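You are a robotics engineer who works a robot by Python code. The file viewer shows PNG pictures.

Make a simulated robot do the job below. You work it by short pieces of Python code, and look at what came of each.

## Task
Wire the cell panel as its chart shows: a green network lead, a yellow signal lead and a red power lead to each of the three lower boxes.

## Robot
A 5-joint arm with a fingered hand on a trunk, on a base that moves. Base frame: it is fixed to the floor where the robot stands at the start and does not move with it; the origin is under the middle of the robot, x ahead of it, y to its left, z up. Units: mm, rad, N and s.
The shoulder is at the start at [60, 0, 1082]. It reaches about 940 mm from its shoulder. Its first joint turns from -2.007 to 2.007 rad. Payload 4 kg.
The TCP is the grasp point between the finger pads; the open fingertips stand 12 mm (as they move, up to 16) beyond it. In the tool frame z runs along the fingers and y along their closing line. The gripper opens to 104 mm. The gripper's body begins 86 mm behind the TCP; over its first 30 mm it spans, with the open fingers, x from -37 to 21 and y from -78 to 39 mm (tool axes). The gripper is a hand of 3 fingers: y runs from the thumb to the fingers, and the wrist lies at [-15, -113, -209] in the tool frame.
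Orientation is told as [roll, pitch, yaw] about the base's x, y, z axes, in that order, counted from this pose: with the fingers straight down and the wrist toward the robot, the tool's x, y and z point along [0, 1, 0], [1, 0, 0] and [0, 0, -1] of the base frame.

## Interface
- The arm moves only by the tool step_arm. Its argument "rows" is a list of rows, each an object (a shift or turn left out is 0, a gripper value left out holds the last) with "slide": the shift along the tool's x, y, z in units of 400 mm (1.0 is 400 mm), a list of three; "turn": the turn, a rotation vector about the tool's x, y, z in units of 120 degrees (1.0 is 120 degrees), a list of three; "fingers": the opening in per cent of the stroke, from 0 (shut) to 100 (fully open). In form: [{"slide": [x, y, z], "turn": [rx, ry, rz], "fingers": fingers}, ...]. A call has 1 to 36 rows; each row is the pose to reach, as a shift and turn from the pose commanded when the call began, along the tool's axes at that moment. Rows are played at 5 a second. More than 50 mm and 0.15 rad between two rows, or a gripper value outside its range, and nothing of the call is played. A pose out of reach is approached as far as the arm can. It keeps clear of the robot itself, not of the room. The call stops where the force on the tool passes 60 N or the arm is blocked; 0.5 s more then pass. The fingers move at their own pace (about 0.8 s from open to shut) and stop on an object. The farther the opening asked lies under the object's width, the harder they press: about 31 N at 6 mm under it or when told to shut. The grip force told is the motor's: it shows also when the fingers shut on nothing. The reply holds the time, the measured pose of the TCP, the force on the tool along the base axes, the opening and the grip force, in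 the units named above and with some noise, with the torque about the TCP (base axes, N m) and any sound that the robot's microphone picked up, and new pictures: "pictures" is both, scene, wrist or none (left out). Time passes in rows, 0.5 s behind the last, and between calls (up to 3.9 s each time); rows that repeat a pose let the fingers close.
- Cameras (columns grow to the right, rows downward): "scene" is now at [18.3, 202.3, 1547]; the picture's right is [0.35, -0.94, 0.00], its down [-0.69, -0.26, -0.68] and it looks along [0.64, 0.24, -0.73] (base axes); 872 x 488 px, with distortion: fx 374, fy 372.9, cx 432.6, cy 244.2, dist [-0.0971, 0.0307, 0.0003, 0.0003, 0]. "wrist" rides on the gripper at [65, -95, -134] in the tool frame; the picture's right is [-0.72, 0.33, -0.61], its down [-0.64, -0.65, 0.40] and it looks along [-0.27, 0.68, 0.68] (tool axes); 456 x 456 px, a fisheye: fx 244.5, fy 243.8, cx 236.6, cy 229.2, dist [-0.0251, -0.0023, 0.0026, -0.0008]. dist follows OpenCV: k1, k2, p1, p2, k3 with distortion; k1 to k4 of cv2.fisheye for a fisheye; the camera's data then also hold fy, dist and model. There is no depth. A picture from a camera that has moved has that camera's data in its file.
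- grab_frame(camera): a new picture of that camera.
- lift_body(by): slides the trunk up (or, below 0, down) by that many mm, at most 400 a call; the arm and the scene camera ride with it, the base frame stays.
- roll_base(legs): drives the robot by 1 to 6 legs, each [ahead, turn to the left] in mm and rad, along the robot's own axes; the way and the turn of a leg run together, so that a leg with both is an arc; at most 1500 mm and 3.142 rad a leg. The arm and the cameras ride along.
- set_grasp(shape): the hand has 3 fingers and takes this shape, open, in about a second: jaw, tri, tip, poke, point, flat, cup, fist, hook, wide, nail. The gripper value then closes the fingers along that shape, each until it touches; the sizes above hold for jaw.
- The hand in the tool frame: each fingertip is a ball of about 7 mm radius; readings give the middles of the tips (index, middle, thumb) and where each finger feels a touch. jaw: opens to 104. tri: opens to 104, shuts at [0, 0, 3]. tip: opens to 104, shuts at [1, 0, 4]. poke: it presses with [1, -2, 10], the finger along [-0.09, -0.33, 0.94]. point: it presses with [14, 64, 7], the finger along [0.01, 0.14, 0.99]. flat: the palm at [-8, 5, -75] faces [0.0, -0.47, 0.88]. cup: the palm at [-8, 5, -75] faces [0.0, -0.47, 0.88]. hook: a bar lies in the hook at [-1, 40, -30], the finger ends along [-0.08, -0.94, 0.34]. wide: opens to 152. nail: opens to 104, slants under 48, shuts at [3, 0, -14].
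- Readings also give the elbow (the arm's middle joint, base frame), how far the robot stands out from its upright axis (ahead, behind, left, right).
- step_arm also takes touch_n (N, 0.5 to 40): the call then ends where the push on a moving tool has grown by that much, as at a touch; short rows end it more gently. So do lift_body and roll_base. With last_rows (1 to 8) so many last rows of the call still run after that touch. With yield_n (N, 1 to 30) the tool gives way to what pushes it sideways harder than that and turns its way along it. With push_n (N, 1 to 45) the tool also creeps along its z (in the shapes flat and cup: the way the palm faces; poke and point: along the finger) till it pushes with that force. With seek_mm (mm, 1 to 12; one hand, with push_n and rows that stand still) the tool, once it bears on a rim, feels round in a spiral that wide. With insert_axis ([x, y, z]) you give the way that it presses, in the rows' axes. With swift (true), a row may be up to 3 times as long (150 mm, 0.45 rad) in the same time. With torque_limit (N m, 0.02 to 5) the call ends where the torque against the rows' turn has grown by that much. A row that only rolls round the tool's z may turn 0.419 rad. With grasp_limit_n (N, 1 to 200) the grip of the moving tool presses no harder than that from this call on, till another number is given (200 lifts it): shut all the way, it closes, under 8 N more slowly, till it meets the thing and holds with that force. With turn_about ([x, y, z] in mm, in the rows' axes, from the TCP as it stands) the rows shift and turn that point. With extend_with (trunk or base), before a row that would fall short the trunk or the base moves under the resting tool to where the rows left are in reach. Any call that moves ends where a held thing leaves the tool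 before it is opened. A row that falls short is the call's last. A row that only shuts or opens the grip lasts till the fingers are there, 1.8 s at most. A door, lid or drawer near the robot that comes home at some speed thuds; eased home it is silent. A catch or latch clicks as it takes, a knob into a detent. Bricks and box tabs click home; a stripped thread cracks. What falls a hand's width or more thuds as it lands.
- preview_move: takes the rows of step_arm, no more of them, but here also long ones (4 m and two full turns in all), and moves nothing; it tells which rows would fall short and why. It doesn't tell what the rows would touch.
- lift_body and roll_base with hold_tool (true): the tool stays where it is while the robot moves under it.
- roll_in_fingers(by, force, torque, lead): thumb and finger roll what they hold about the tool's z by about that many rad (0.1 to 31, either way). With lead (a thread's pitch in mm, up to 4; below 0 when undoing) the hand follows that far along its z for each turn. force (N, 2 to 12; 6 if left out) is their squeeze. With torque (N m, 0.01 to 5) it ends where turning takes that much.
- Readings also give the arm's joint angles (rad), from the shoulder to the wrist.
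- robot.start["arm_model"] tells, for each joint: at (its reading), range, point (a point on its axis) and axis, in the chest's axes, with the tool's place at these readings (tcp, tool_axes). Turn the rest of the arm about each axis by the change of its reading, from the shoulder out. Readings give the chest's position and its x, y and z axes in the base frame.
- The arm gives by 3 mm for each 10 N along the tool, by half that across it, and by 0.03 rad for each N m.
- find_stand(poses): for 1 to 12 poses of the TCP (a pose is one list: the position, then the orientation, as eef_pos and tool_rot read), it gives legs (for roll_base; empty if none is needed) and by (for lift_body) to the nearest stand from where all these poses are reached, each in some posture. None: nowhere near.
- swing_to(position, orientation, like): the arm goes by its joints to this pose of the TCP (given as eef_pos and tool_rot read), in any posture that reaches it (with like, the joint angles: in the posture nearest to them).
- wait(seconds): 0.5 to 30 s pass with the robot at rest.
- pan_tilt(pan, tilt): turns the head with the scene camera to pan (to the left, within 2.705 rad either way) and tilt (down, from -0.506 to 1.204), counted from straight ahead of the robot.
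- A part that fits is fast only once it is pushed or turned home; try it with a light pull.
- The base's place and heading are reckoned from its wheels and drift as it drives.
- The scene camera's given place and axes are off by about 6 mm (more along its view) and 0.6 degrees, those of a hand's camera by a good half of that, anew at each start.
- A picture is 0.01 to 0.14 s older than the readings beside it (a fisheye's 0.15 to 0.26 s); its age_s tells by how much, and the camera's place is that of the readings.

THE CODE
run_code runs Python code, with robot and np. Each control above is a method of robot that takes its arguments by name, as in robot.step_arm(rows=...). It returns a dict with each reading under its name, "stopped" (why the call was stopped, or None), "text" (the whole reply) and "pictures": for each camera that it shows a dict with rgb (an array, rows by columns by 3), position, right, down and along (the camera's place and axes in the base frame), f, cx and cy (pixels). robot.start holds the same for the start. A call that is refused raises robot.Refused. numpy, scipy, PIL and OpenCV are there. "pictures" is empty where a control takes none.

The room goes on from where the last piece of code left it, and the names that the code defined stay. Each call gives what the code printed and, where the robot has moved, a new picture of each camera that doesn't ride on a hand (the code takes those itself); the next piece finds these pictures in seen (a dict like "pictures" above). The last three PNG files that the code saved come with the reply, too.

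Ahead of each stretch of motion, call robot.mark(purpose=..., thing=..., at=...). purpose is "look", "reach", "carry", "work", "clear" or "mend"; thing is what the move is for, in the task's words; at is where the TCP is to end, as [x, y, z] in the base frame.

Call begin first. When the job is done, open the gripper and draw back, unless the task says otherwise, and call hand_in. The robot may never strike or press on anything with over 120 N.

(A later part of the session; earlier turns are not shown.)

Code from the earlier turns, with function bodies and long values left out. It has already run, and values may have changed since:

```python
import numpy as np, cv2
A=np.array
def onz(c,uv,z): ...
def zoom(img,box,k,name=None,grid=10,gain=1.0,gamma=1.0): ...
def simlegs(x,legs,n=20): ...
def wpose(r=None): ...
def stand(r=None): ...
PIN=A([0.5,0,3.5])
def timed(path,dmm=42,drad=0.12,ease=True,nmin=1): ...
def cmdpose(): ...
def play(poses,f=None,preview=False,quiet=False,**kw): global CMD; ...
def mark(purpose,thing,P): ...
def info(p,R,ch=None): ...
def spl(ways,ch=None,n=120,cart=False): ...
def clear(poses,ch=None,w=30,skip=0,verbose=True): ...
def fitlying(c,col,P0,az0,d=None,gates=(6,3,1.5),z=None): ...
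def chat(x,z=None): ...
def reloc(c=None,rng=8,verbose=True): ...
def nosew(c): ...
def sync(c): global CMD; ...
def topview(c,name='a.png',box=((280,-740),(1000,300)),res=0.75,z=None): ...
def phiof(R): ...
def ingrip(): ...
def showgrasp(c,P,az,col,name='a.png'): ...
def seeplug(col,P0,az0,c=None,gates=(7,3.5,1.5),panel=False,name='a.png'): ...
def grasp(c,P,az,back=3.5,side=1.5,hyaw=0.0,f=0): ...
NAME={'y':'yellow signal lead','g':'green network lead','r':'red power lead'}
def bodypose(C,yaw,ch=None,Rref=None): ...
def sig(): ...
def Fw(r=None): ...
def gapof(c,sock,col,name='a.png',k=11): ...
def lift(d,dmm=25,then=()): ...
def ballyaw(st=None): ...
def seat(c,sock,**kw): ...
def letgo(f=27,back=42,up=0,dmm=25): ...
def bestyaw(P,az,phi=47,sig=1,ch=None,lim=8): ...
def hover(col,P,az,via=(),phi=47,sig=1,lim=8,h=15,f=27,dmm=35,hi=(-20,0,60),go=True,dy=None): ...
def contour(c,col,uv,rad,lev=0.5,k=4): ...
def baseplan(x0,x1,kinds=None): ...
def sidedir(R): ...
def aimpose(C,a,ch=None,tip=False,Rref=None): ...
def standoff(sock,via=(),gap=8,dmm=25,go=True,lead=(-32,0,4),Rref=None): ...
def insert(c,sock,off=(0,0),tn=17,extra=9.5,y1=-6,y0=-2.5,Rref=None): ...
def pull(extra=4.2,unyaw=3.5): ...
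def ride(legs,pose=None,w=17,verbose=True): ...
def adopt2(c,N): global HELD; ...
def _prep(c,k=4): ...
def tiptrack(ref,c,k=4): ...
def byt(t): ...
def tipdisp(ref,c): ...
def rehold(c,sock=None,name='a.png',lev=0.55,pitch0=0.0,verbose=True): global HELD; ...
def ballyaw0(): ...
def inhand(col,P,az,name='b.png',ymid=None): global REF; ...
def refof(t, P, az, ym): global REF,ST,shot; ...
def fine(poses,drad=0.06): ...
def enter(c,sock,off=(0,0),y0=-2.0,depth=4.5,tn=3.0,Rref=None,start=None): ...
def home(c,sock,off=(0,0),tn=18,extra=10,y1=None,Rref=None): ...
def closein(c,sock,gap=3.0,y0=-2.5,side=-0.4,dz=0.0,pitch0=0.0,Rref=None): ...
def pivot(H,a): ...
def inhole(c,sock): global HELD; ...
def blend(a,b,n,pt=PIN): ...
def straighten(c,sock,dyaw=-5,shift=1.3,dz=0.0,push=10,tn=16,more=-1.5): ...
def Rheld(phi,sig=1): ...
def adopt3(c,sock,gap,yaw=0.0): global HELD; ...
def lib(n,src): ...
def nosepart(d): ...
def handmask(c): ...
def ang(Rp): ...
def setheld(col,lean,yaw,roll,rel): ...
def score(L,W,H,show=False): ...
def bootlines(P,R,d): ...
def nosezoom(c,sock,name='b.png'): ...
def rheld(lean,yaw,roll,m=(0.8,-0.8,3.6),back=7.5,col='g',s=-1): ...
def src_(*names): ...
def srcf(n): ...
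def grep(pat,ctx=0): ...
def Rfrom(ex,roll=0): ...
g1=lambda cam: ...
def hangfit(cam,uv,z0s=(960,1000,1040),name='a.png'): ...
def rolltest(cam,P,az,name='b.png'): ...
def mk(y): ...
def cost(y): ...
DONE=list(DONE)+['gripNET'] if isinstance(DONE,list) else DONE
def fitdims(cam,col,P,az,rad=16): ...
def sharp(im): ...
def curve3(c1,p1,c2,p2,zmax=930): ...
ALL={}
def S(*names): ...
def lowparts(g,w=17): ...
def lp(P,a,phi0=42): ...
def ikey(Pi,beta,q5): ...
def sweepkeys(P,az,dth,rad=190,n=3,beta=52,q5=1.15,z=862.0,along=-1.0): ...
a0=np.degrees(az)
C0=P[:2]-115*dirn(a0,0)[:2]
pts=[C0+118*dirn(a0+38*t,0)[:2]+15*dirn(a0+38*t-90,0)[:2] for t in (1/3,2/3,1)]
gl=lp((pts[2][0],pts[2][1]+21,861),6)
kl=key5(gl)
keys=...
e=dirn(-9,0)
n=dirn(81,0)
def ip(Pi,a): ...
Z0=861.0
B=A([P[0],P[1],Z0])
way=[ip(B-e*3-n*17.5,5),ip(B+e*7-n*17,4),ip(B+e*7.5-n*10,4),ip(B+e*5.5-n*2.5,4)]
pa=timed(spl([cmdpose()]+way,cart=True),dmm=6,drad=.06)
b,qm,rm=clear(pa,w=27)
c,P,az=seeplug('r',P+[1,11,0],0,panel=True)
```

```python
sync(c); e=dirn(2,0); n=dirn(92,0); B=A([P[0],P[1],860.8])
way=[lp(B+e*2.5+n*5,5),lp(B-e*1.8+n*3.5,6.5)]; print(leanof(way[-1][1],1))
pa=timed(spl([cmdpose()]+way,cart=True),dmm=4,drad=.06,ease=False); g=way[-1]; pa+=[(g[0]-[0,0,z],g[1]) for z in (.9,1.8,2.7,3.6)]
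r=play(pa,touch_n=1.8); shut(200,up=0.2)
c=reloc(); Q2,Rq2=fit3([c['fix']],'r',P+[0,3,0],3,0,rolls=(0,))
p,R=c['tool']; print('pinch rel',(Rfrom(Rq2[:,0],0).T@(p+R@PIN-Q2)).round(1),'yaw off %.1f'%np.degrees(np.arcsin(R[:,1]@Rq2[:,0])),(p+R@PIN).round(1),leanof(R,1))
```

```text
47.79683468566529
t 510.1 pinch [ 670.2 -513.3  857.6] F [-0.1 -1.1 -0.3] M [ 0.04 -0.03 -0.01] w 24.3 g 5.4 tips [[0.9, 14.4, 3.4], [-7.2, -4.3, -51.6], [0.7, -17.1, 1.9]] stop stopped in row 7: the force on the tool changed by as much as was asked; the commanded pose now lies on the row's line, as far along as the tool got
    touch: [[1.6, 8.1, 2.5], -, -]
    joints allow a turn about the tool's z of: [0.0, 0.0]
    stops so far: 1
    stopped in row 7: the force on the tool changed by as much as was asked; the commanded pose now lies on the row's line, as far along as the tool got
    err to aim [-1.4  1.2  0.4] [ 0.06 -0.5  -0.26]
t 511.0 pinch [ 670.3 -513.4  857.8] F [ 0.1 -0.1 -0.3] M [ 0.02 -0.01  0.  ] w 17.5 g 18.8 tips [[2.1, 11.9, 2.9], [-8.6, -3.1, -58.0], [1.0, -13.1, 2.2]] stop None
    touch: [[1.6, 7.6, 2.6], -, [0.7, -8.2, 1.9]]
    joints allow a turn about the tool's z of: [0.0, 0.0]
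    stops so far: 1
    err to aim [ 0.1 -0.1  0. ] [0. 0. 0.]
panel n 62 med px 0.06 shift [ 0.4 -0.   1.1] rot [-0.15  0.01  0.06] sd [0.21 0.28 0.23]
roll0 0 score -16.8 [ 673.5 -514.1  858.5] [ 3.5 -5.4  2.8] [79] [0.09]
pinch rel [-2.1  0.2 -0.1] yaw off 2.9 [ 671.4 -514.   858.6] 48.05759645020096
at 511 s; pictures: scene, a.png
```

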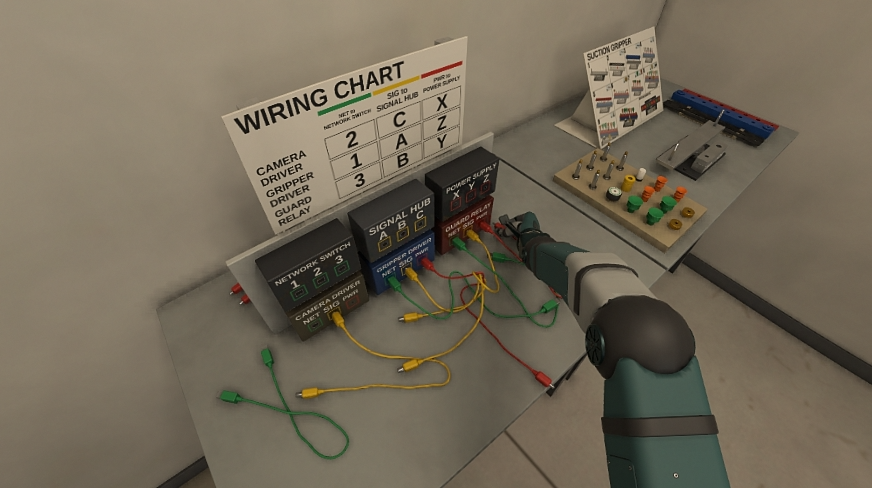

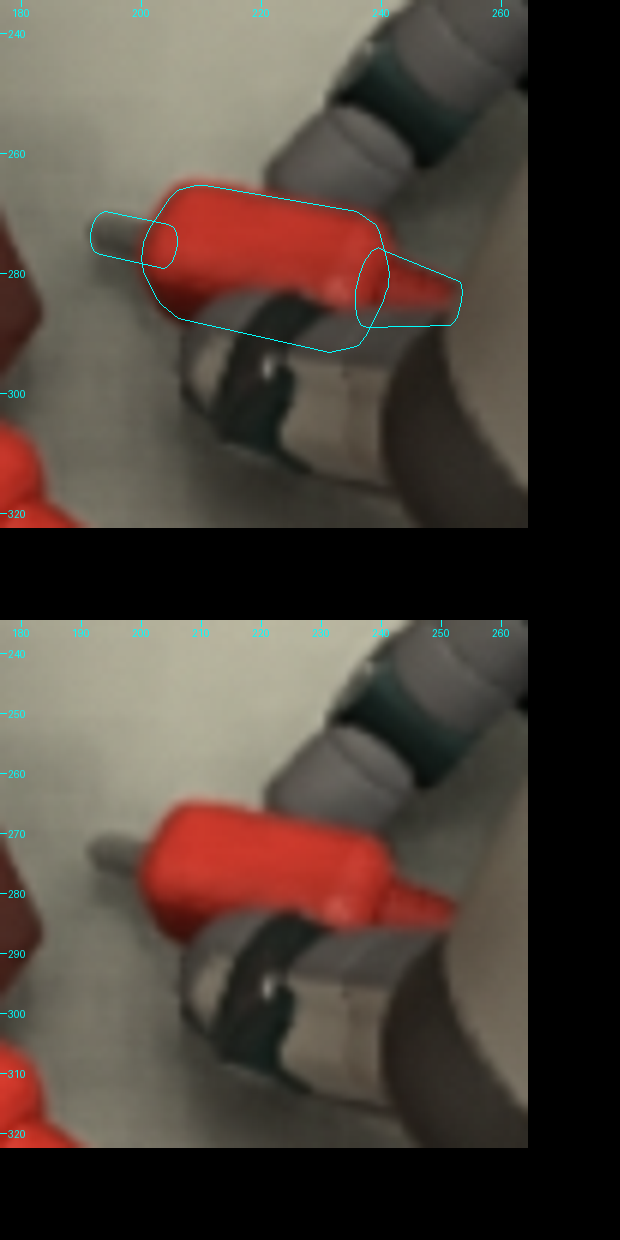

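```python
p,R=c['tool']; Rr_=Rfrom(dirn(5,-1),0)
HELD=dict(col='r',P=R.T@(A([673.5,-514.3,857.8])-p),R=R.T@Rr_); print(heldinfo()); HELD['by']=0.; REF=dict(HELD,c=c)
sync(c); k0=key5()
pa=tosock('Y',[k0+[-8,-6,12,0,0],k0+[-38,-14,62,4,.08],(622,-470,990,42,1.33)],gap=7,yaw=-1,lead=(-30,-6,0),dmm=30,drad=.11,go=False); print([(a+b@PIN).round().tolist() for a,b in pa])
mark('carry',NAME['r'],pa[-1][0]); play(pa,f=0)
c=see2('Y',sy=4,sp=6)
```

```text
lean 49.1 yaw -1.4 roll -0.2 pinch rel [-2.1  0.5  0.7]
clear {'table': (8.5, 0, 1), 'boxes': (21.0, 0, 1)} qmargin 0.94 reach 0.883
11 rows; roll 18.5 [ 658.46 -415.83 1007.9    43.21    1.4 ]
[[667.0, -518.0, 866.0], [656.0, -523.0, 882.0], [641.0, -527.0, 904.0], [631.0, -527.0, 929.0], [627.0, -514.0, 951.0], [624.0, -496.0, 971.0], [622.0, -474.0, 987.0], [624.0, -450.0, 999.0], [632.0, -426.0, 1007.0], [649.0, -417.0, 1008.0], [658.0, -416.0, 1008.0]]
t 513.8 pinch [ 656.6 -416.5 1009.7] F [-0.2 -0.7  0.5] M [-0.    0.01 -0.01] w 13.0 g 30.9 tips [[1.0, 11.5, 2.7], [-8.2, -3.1, -59.3], [0.9, -11.8, 2.5]] stop None
    touch: [[1.2, 7.5, 3.4], -, [-0.2, -7.2, 1.7]]
    joints allow a turn about the tool's z of: [0.349, 0.0]
    stops so far: 1
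    err to aim [-1.8 -0.7  1.8] [ 0.02 -0.14 -0.2 ]
scene shift px [0.8 0.6] score 7.1
n 84/112 41/248 [0.21 0.06]
Y nose [-9.7 -0.4  0.8] yaw,pitch,roll [ 1.8  3.1 17.1] | lean 46.6 yaw 2.3 roll 1.0 pinch rel [-2.8  0.5  1. ]
at 514 s; pictures: scene, a.png
```

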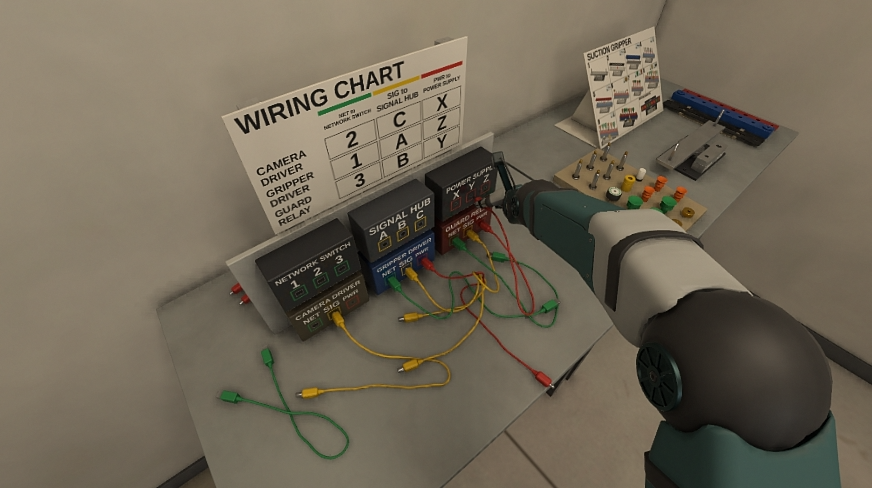

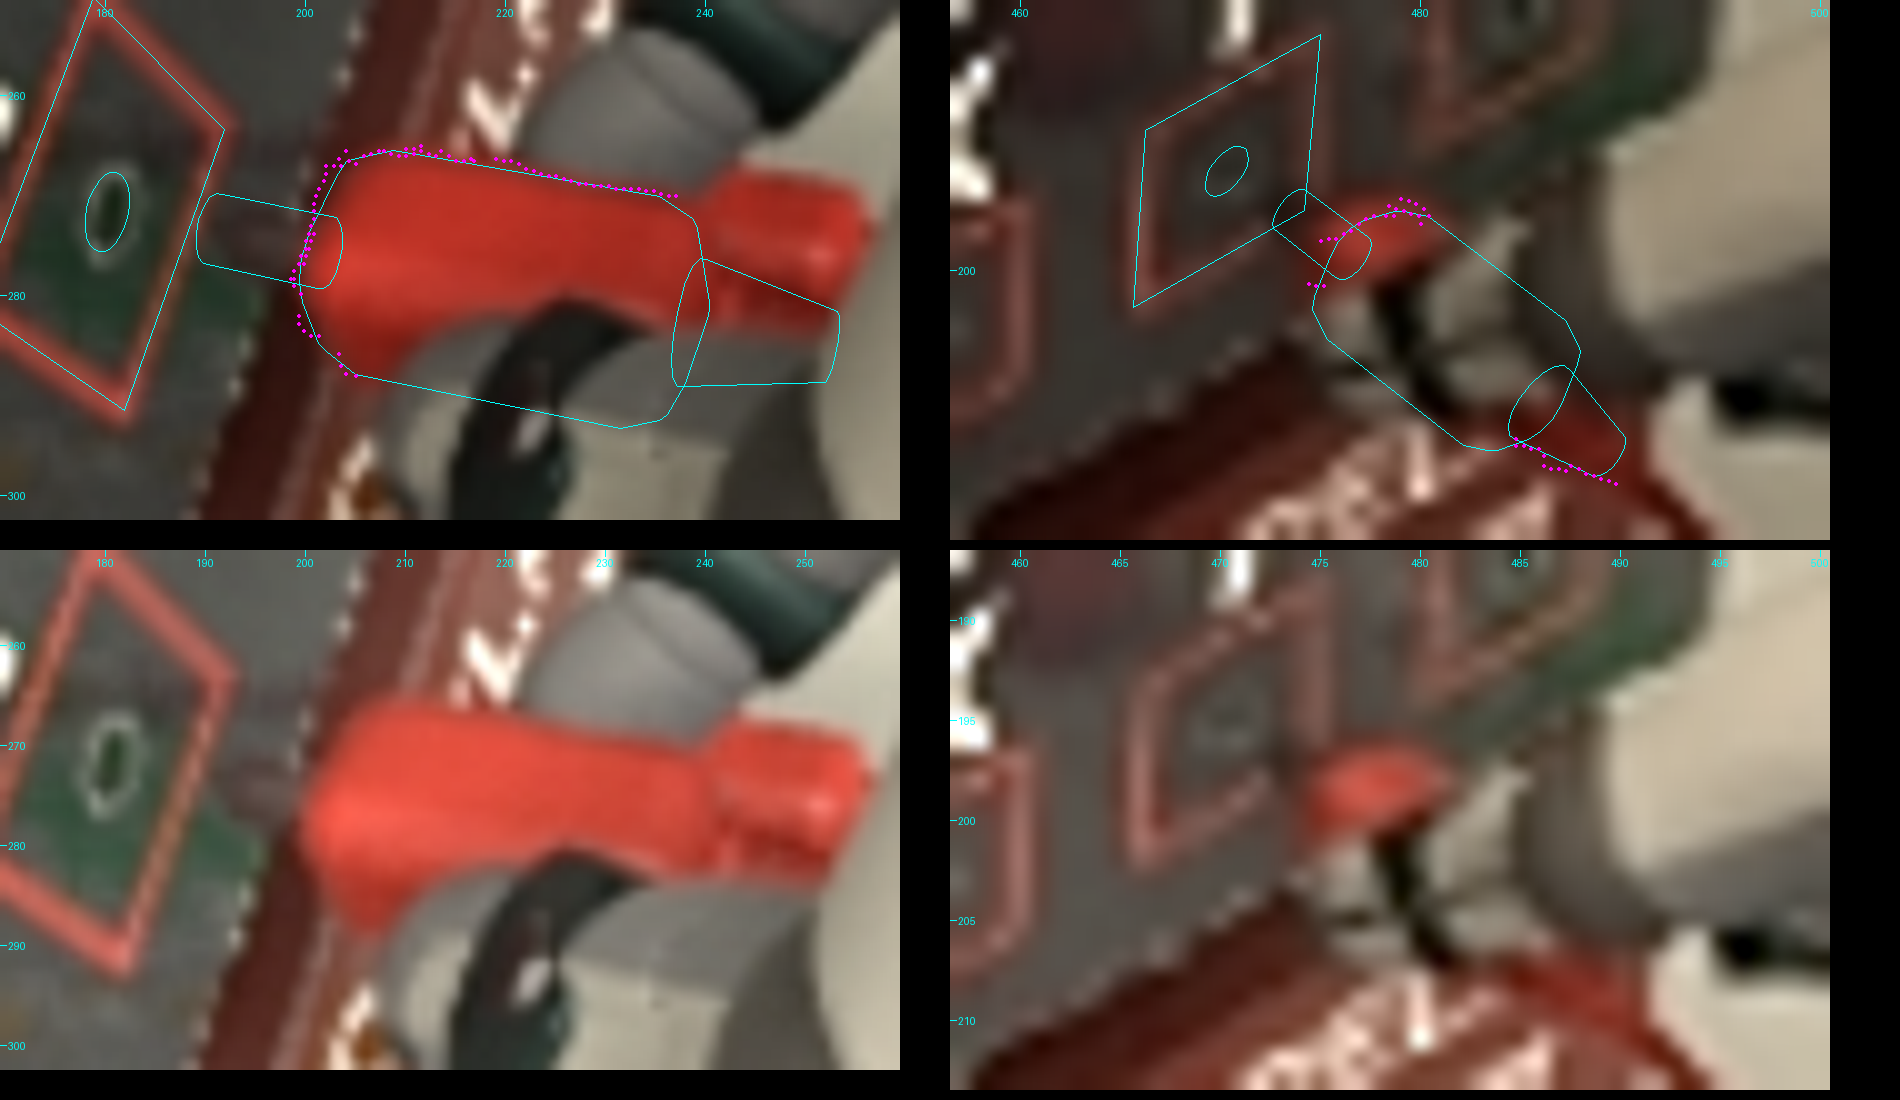

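```python
square(c,'Y',gap=2.6,yaw=-1.5,pitch=0,off=(0,-.8)); c=see2('Y',sy=2.5,sp=3,starts=(0,))
```

```text
clear {'boxes': (16.6, 4, 1)} qmargin 0.94 reach 0.853
5 rows; roll 23.5 hand turns [ 6.4  3.1 -3.1]
t 515.0 pinch [ 662.7 -414.6 1009. ] F [-0.2  0.1 -0.4] M [ 0.03 -0.03  0.01] w 13.0 g 30.7 tips [[1.0, 11.5, 2.7], [-8.2, -3.1, -59.3], [0.9, -11.8, 2.5]] stop None
    touch: [[1.6, 8.4, 2.9], -, [0.3, -7.6, 1.8]]
    joints allow a turn about the tool's z of: [0.175, 0.0]
    stops so far: 1
    err to aim [0.6 1.1 1.8] [ 0.16 -0.34 -0.35]
scene shift px [-0.1  0. ] score 7.0
n 89/114 41/230 [0.29 0.  ]
Y nose [-0.5  1.2  0.5] yaw,pitch,roll [-1.9  1.5 27.4] | lean 45.1 yaw 2.7 roll -2.8 pinch rel [-2.1  0.7  1.1]
at 515 s; pictures: scene, a.png
```

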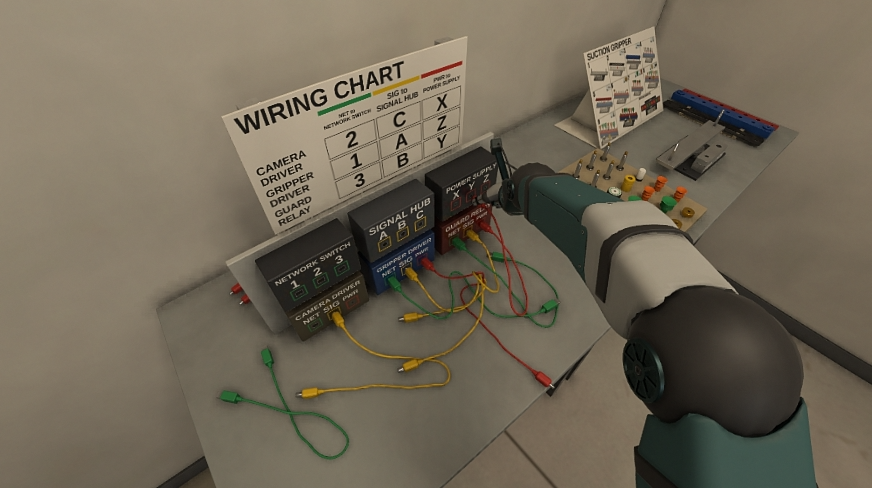

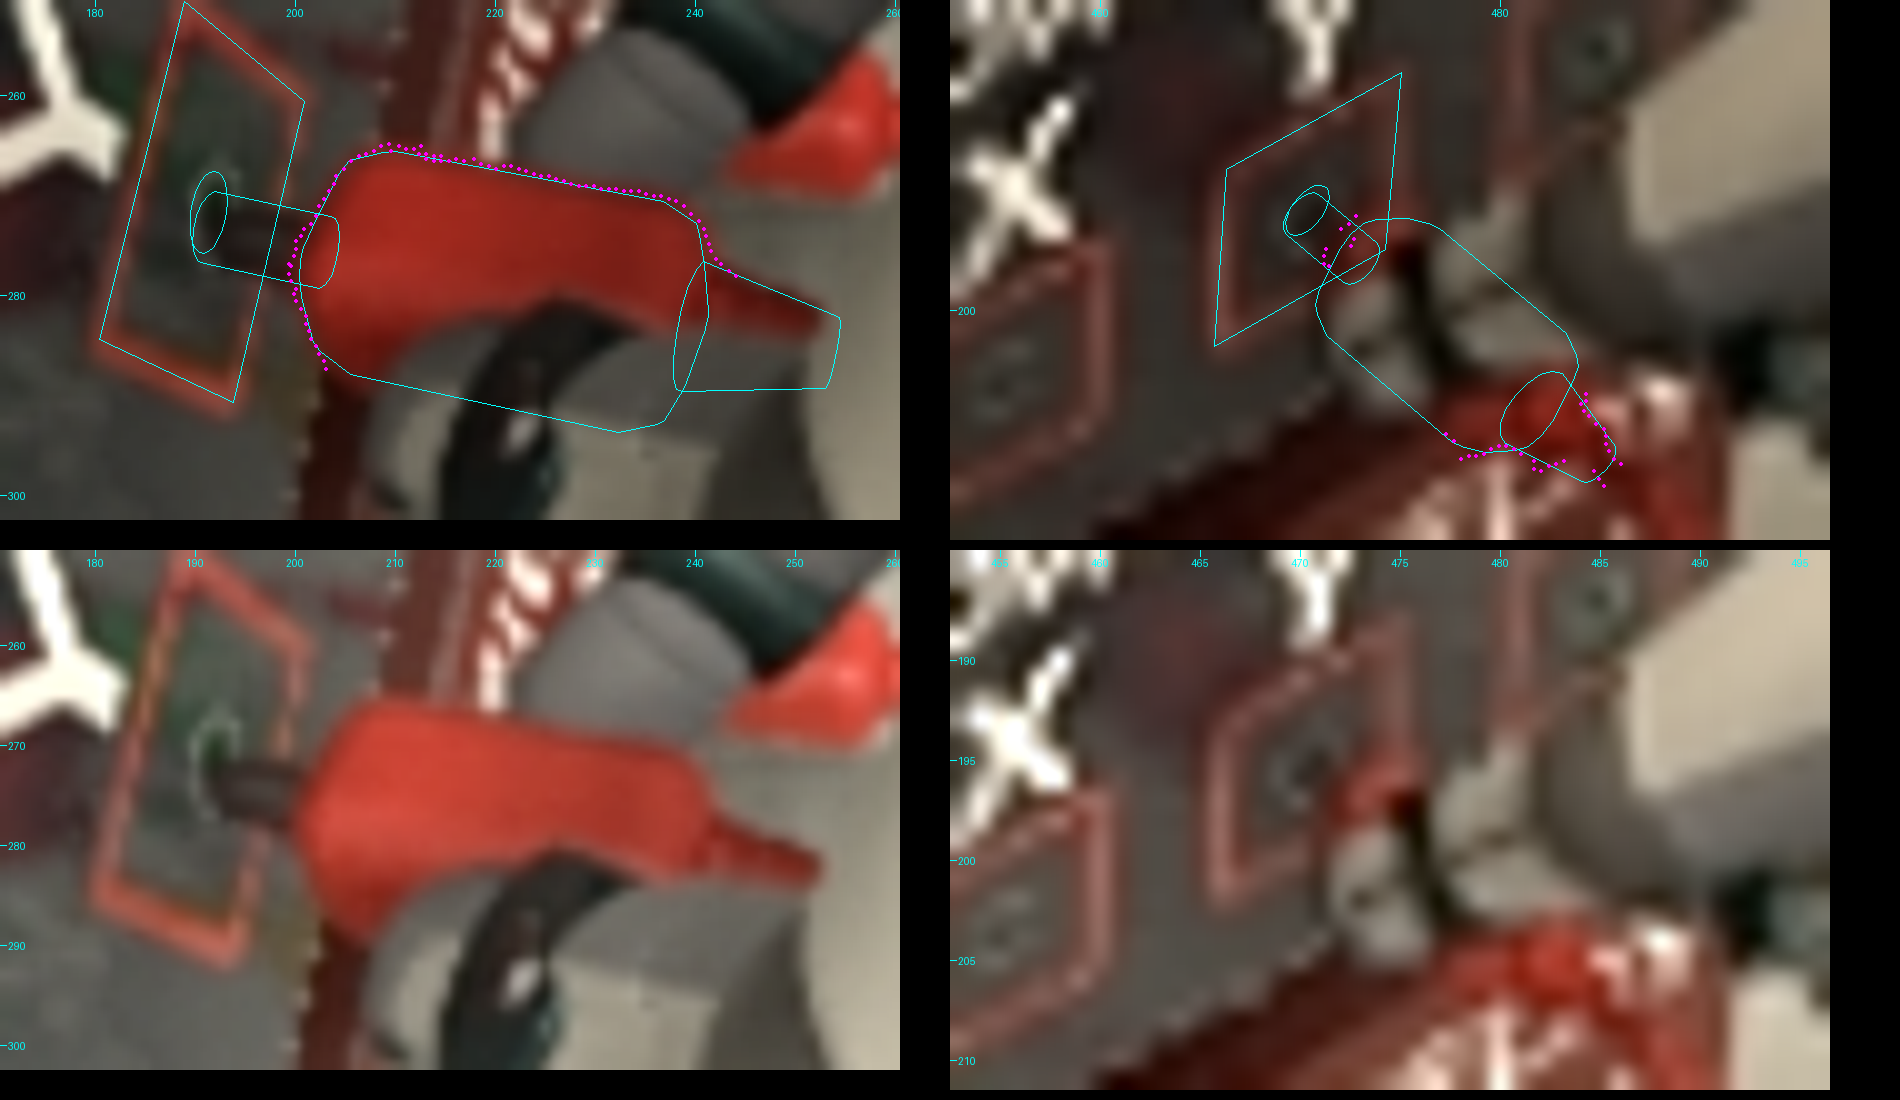

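```python
mark('work',NAME['r'],wpose()[0]+[10,0,0])
nudge(c,[(x,-1.4,-.5,0) for x in (-.3,.4,1.1,1.9,2.7,3.6,4.5,5.5,6.5)],tn=4,hold=0); c=see2('Y',sy=2.5,sp=3,starts=(0,))
```

```text
hand turns [ 0.2 -0.1  0.2]
t 517.1 pinch [ 667.2 -415.6 1008.2] F [-1.7 -0.4  1.2] M [ 0.02 -0.01  0.01] w 12.9 g 31.0 tips [[1.0, 11.5, 2.7], [-8.2, -3.1, -59.3], [0.9, -11.8, 2.5]] stop stopped in row 7: the force on the tool changed by as much as was asked; the commanded pose now lies on the row's line, as far along as the tool got
    touch: [[1.5, 8.6, 2.7], -, [-0.4, -8.0, 1.9]]
    joints allow a turn about the tool's z of: [0.175, 0.0]
    stops so far: 1
    stopped in row 7: the force on the tool changed by as much as was asked; the commanded pose now lies on the row's line, as far along as the tool got
    err to aim [-4.2  0.2  0.7] [-0.08 -0.33 -0.29]
scene shift px [-0.1  0. ] score 6.9
n 91/109 49/257 [0.33 0.13]
Y nose [ 2.6 -0.3  0.2] yaw,pitch,roll [-2.8  2.5 26.6] | lean 44.1 yaw 2.3 roll -2.0 pinch rel [-2.3  0.8  1.3]
at 517 s; pictures: scene, a.png
```

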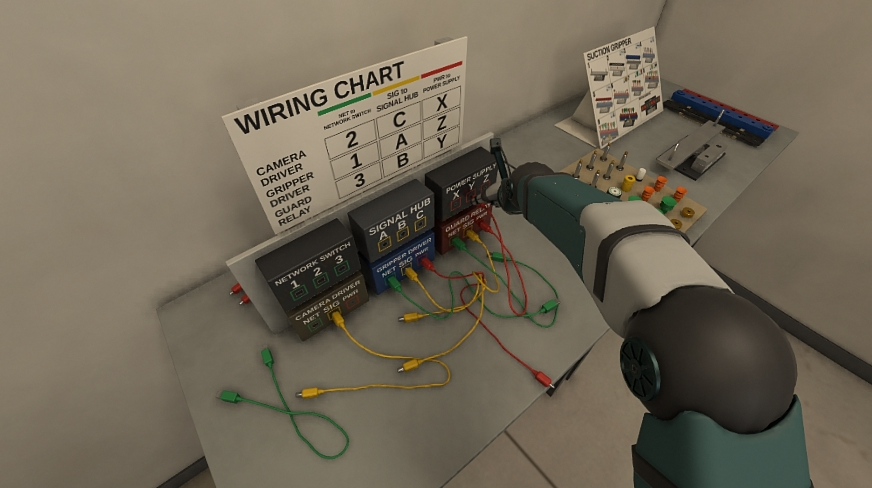

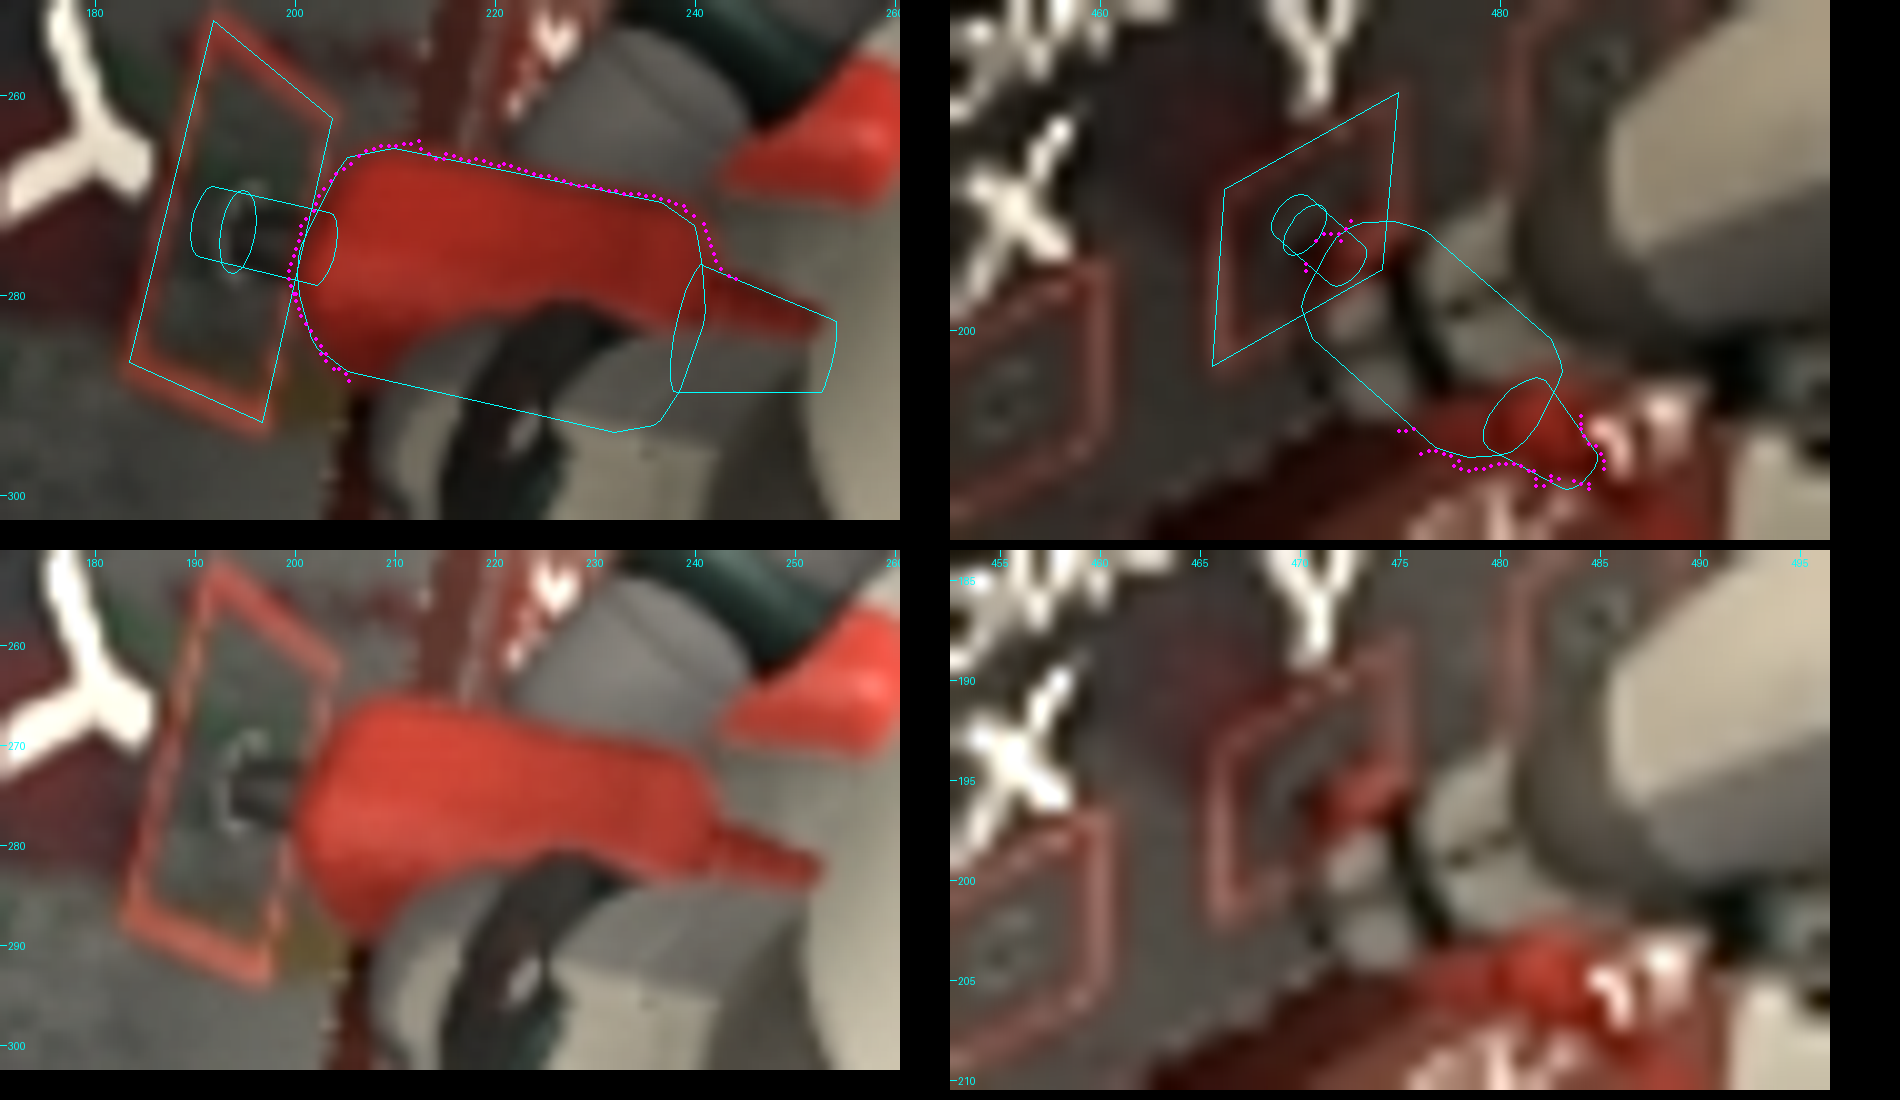

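```python
lib(61,'''
def presshome(c,sock,dv=-.5,dz=.6,turn=4.5,tn=17,L=18,see=True,**kw):
    xs=np.r_[.6,1.8,np.arange(3.2,L+.1,1.6)]
    ok=nudge(c,[(x,dv+.2*np.clip((x-5)/5,0,1),dz+.3*np.clip((x-5)/5,0,1),turn*min(x/11,1)) for x in xs],tn=tn,hold=1); print('snap' if ok else 'NO SNAP')
    if ok: tug(unroll=2)
    return ok,(see2(sock,sy=4,sp=3,starts=(0,)) if see else None)
''')
ok,c=presshome(c,'Y')
```

```text
hand turns [ 2.8 -1.8 -3. ]
t 520.3 pinch [ 675.3 -416.7 1008.5] F [-6.9 -0.4  1.3] M [-0.01  0.06 -0.05] w 12.9 g 31.1 tips [[1.0, 11.5, 2.7], [-8.2, -3.1, -59.3], [-2.8, -11.5, 1.7]] stop stopped in row 13: the force on the tool changed by as much as was asked; the commanded pose now lies on the row's line, as far along as the tool got
    touch: [[-0.3, 9.9, 3.1], -, [-2.4, -6.6, 0.8]]
    joints allow a turn about the tool's z of: [0.175, -0.175]
    heard: snap
    stops so far: 1
    stopped in row 13: the force on the tool changed by as much as was asked; the commanded pose now lies on the row's line, as far along as the tool got
    err to aim [-10.1  -0.9   0.1] [ 0.21  0.43 -0.36]
snap
t 521.3 pinch [ 675.7 -417.5 1008.9] F [3.7 0.4 0.9] M [-0.03  0.01 -0.01] w 12.9 g 31.4 tips [[1.0, 11.5, 2.7], [-8.2, -3.1, -59.3], [-1.8, -12.2, 2.4]] stop None
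    touch: [[1.3, 8.4, 3.2], -, [-2.8, -8.4, 1.3]]
    joints allow a turn about the tool's z of: [0.175, -0.175]
    stops so far: 1
    err to aim [ 5.4 -0.7  0.2] [ 0.16  0.   -0.13]
pull [3.7 0.4 0.9]
scene shift px [-0.2  0.1] score 6.1
n 93/193 50/270 [0.3  0.25]
Y nose [8.7 0.2 1.8] yaw,pitch,roll [ 1.2  5.6 29. ] | lean 44.3 yaw 9.0 roll -2.8 pinch rel [-1.   0.1  1.4]
at 521 s; pictures: scene, a.png
```

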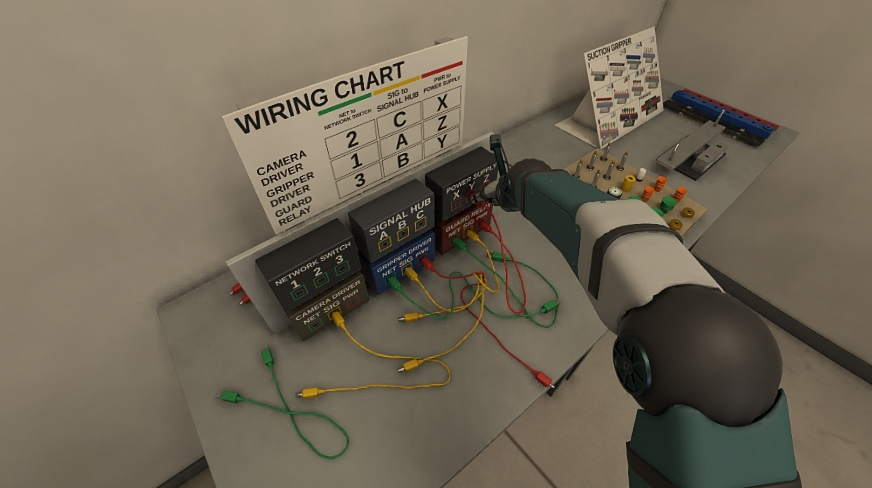

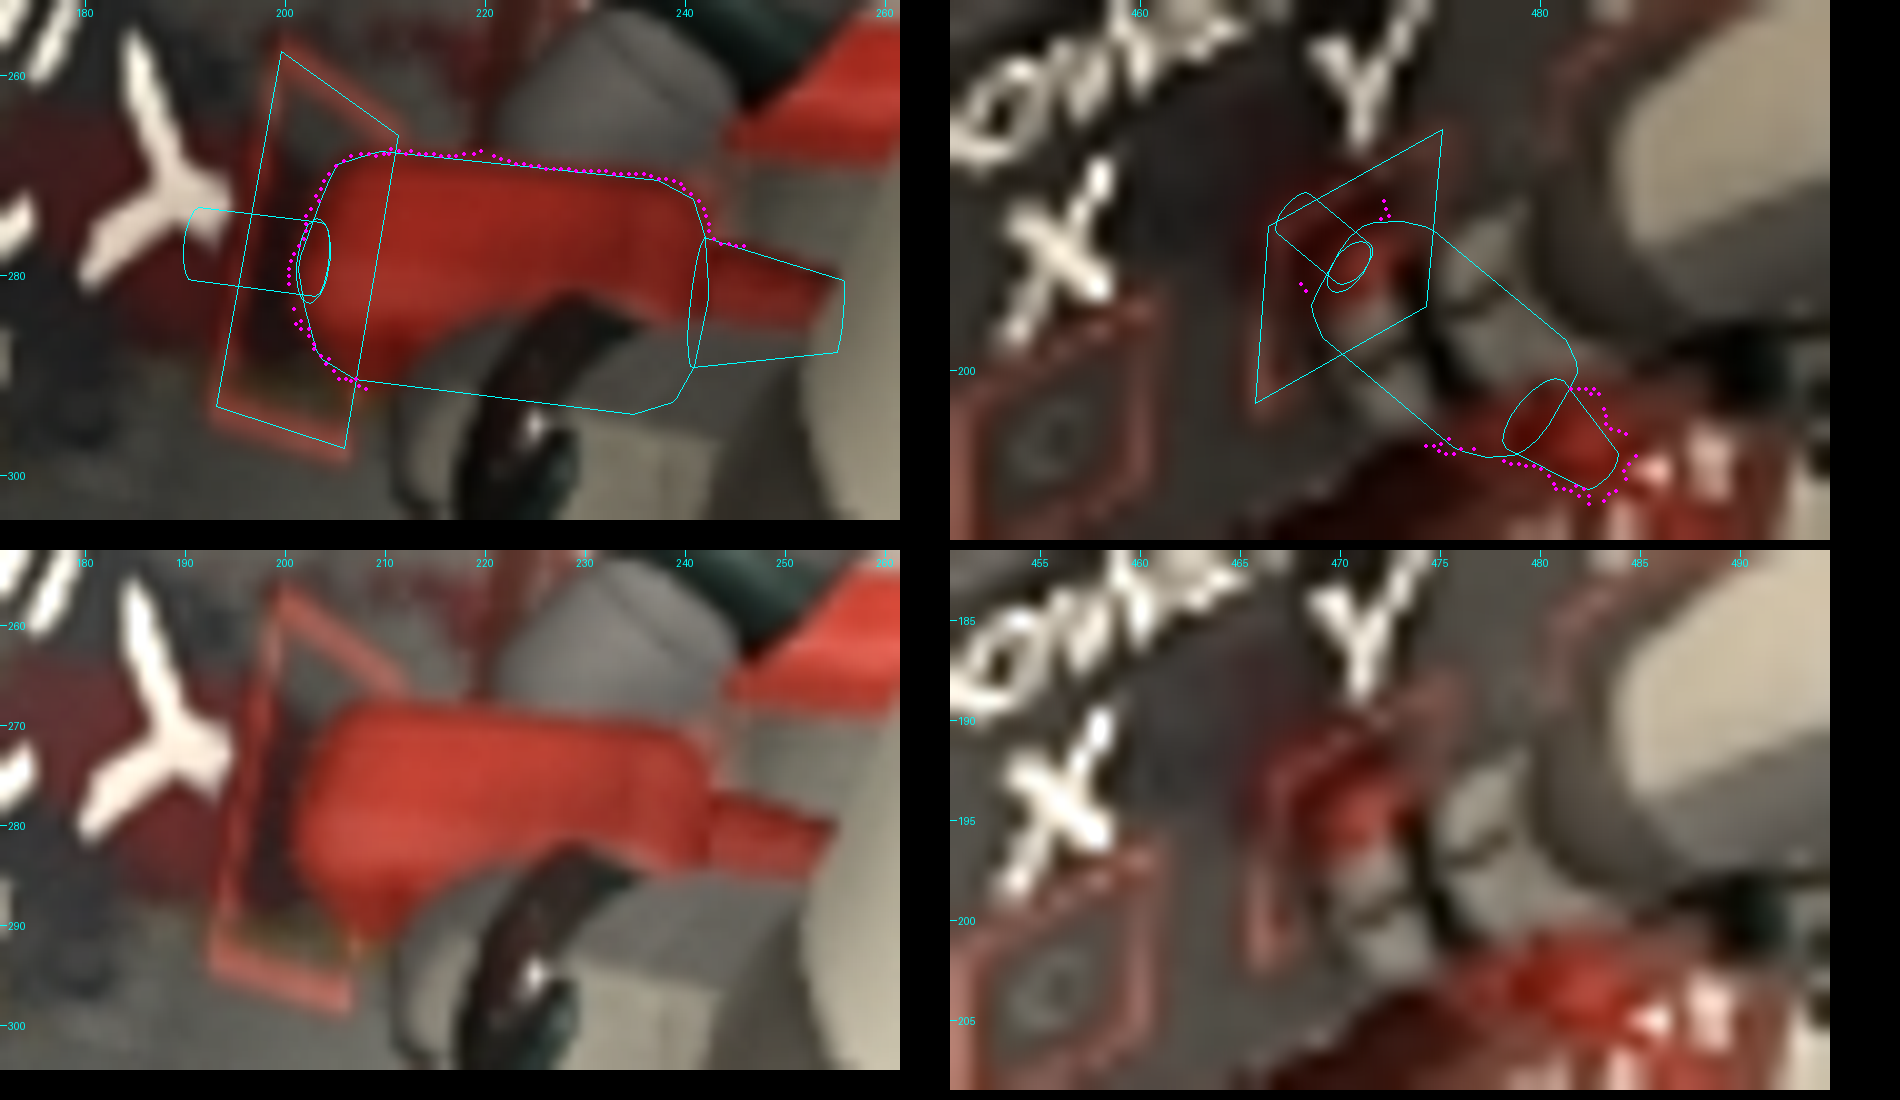

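```python
DONE.append('Y'); cf=c['cf']
P0=onz(cf,A([543.,379]),857.4); P1b,az1b,K,e=fitlying(cf,'r',P0,np.radians(-165),gates=(2.5,1.5,1)); print(P1b.round(1),np.degrees(az1b),len(K),e)
a=np.degrees(az1b)
for d in (0,30,60,90):
    ch=chat(simlegs(stand(),[[d,0]],2)[-1])
    for ph in (35,42):
        g=flatpose(P1b+[0,0,2],ph,a,1,ch); print(d,ph,'az %.1f'%g[2],info(*g[:2],ch),key5(g[:2],ch).round(2))
topview(cf,'a.png',box=((300,-620),(760,220)),res=0.5)
```

```text
[ 342.8 -294.4  857.4] -172.6753377263407 62 0.11511136920166998
0 35 az -160.4 q [-1.02  0.98  1.34  1.68 -2.28] err -0.000 reach 0.846 margin 0.33 [ 342.81 -294.42  859.4   139.14   -2.28]
0 42 az -164.5 q [-1.02  1.05  1.24  1.78 -2.16] err 0.000 reach 0.870 margin 0.23 [ 342.81 -294.42  859.4   143.6    -2.16]
30 35 az -156.7 q [-1.08  0.93  1.43  1.64 -2.28] err -0.000 reach 0.821 margin 0.37 [ 342.81 -294.42  859.4   139.14   -2.28]
30 42 az -160.9 q [-1.09  1.01  1.34  1.73 -2.16] err -0.000 reach 0.846 margin 0.28 [ 342.81 -294.42  859.4   143.6    -2.16]
60 35 az -152.8 q [-1.15  0.9   1.51  1.6  -2.28] err 0.000 reach 0.799 margin 0.41 [ 342.81 -294.42  859.4   139.14   -2.28]
60 42 az -156.9 q [-1.16  0.97  1.42  1.69 -2.16] err -0.000 reach 0.823 margin 0.32 [ 342.81 -294.42  859.4   143.6    -2.16]
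90 35 az -148.5 q [-1.23  0.87  1.57  1.56 -2.28] err -0.000 reach 0.779 margin 0.45 [ 342.81 -294.42  859.4   139.14   -2.28]
90 42 az -152.7 q [-1.23  0.94  1.49  1.65 -2.16] err 0.000 reach 0.803 margin 0.36 [ 342.81 -294.42  859.4   143.6    -2.16]
at 521 s; pictures: a.png
```

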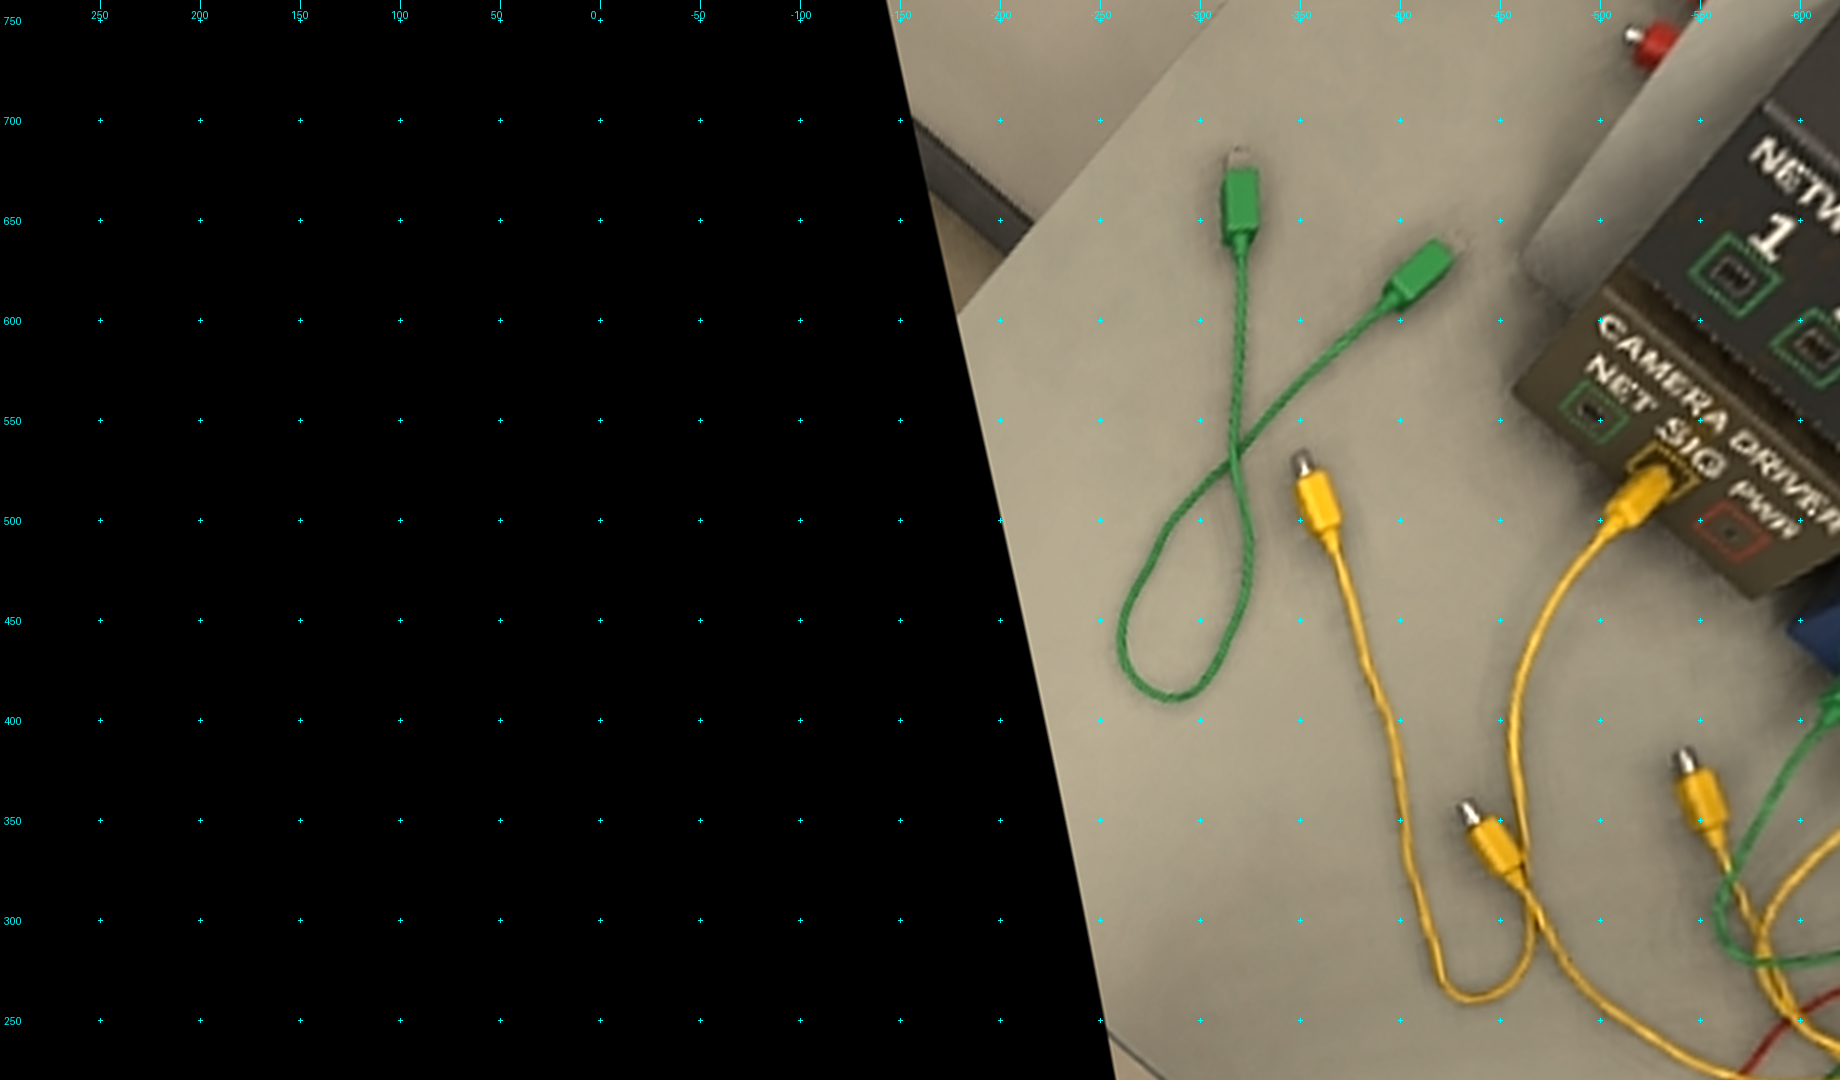

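```python
g=flatpose(P1b+dirn(-172,0)*-2+[0,0,19],45,-168,1); k=key5(g[:2]); print(g[2],k.round(2),info(*g[:2]))
sync(c); keys=[(590,-385,1090,56,1.0),(500,-335,1100,85,-.3),(405,-305,1020,118,-1.45),k+[8,0,42,-3,.06],k]
pa=letoff(keys,go=False); play(pa[:34],preview=True)
for p_,R_ in pa[::5]+pa[-1:]: print((p_+R_@PIN).round(),info(p_,R_))
```

```text
-165.88965664599527 [ 344.79 -294.14  876.4   145.62   -2.11] q [-1.03  1.06  1.21  1.85 -2.11] err 0.000 reach 0.880 margin 0.16
clear {'table': (19.4, 33, 1), 'boxes': (37.4, 0, 1)} qmargin 0.14 reach 0.927
35 rows
34 rows; would fall short: row 29 (row 29: the arm can't take that pose from this posture; short by 16.0 mm and 6.144 rad; another posture of the arm reaches the last pose; with extend_with the robot looks for a place from which the rows are in reach)
[ 665. -420. 1016.] q [-1.01  0.73  1.28  0.43  1.54] err -0.000 reach 0.861 margin 0.94
[ 593. -388. 1089.] q [-0.99  0.5   1.38  0.66  1.05] err 0.000 reach 0.836 margin 0.82
[ 551. -360. 1097.] q [-1.    0.52  1.24  0.98  0.44] err 0.000 reach 0.873 margin 0.84
[ 512. -340. 1100.] q [-1.03  0.62  1.04  1.33 -0.14] err 0.000 reach 0.917 margin 0.68
[ 467. -323. 1086.] q [-1.05  0.68  1.    1.56 -0.71] err 0.000 reach 0.923 margin 0.45
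[ 419. -309. 1037.] q [-1.07  0.71  1.14  1.68 -1.28] err 0.000 reach 0.895 margin 0.33
[ 373. -297.  969.] q [-1.05  0.85  1.22  1.82 -1.83] err 0.000 reach 0.876 margin 0.18
[ 345. -294.  876.] q [-1.03  1.06  1.21  1.85 -2.11] err 0.000 reach 0.880 margin 0.16
at 521 s; pictures: scene
```

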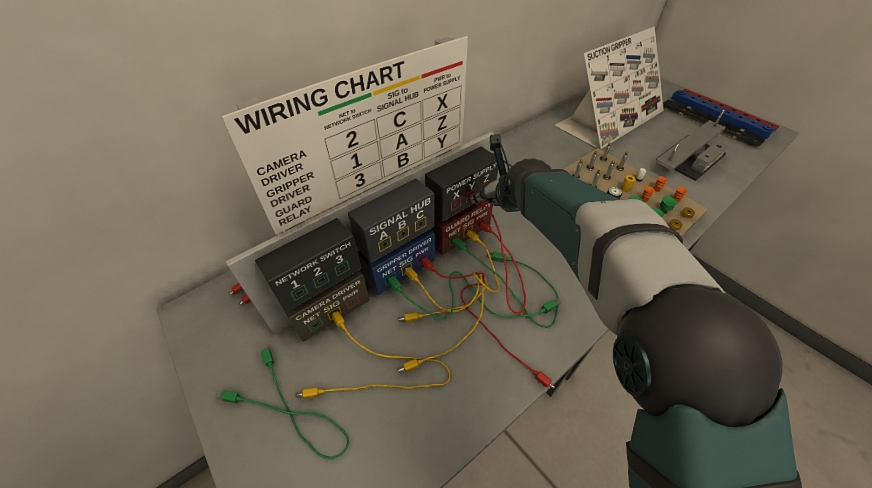

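```python
s=ALL['play'][1].replace("        if preview:","""        last=np.zeros(3)
        for row in rows:
            v=A(row.get('turn',[0,0,0]),float); nv=np.linalg.norm(v)
            if nv>1e-6:
                alt=v*(1-3.0/nv)
                if np.linalg.norm(alt-last)<np.linalg.norm(v-last): v=alt; row['turn']=[float(a) for a in v]
            last=v
        if preview:""")
lib(62,s); play(pa,preview=True)
```

```text
35 rows; every row is in reach
at 521 s; pictures: scene
```

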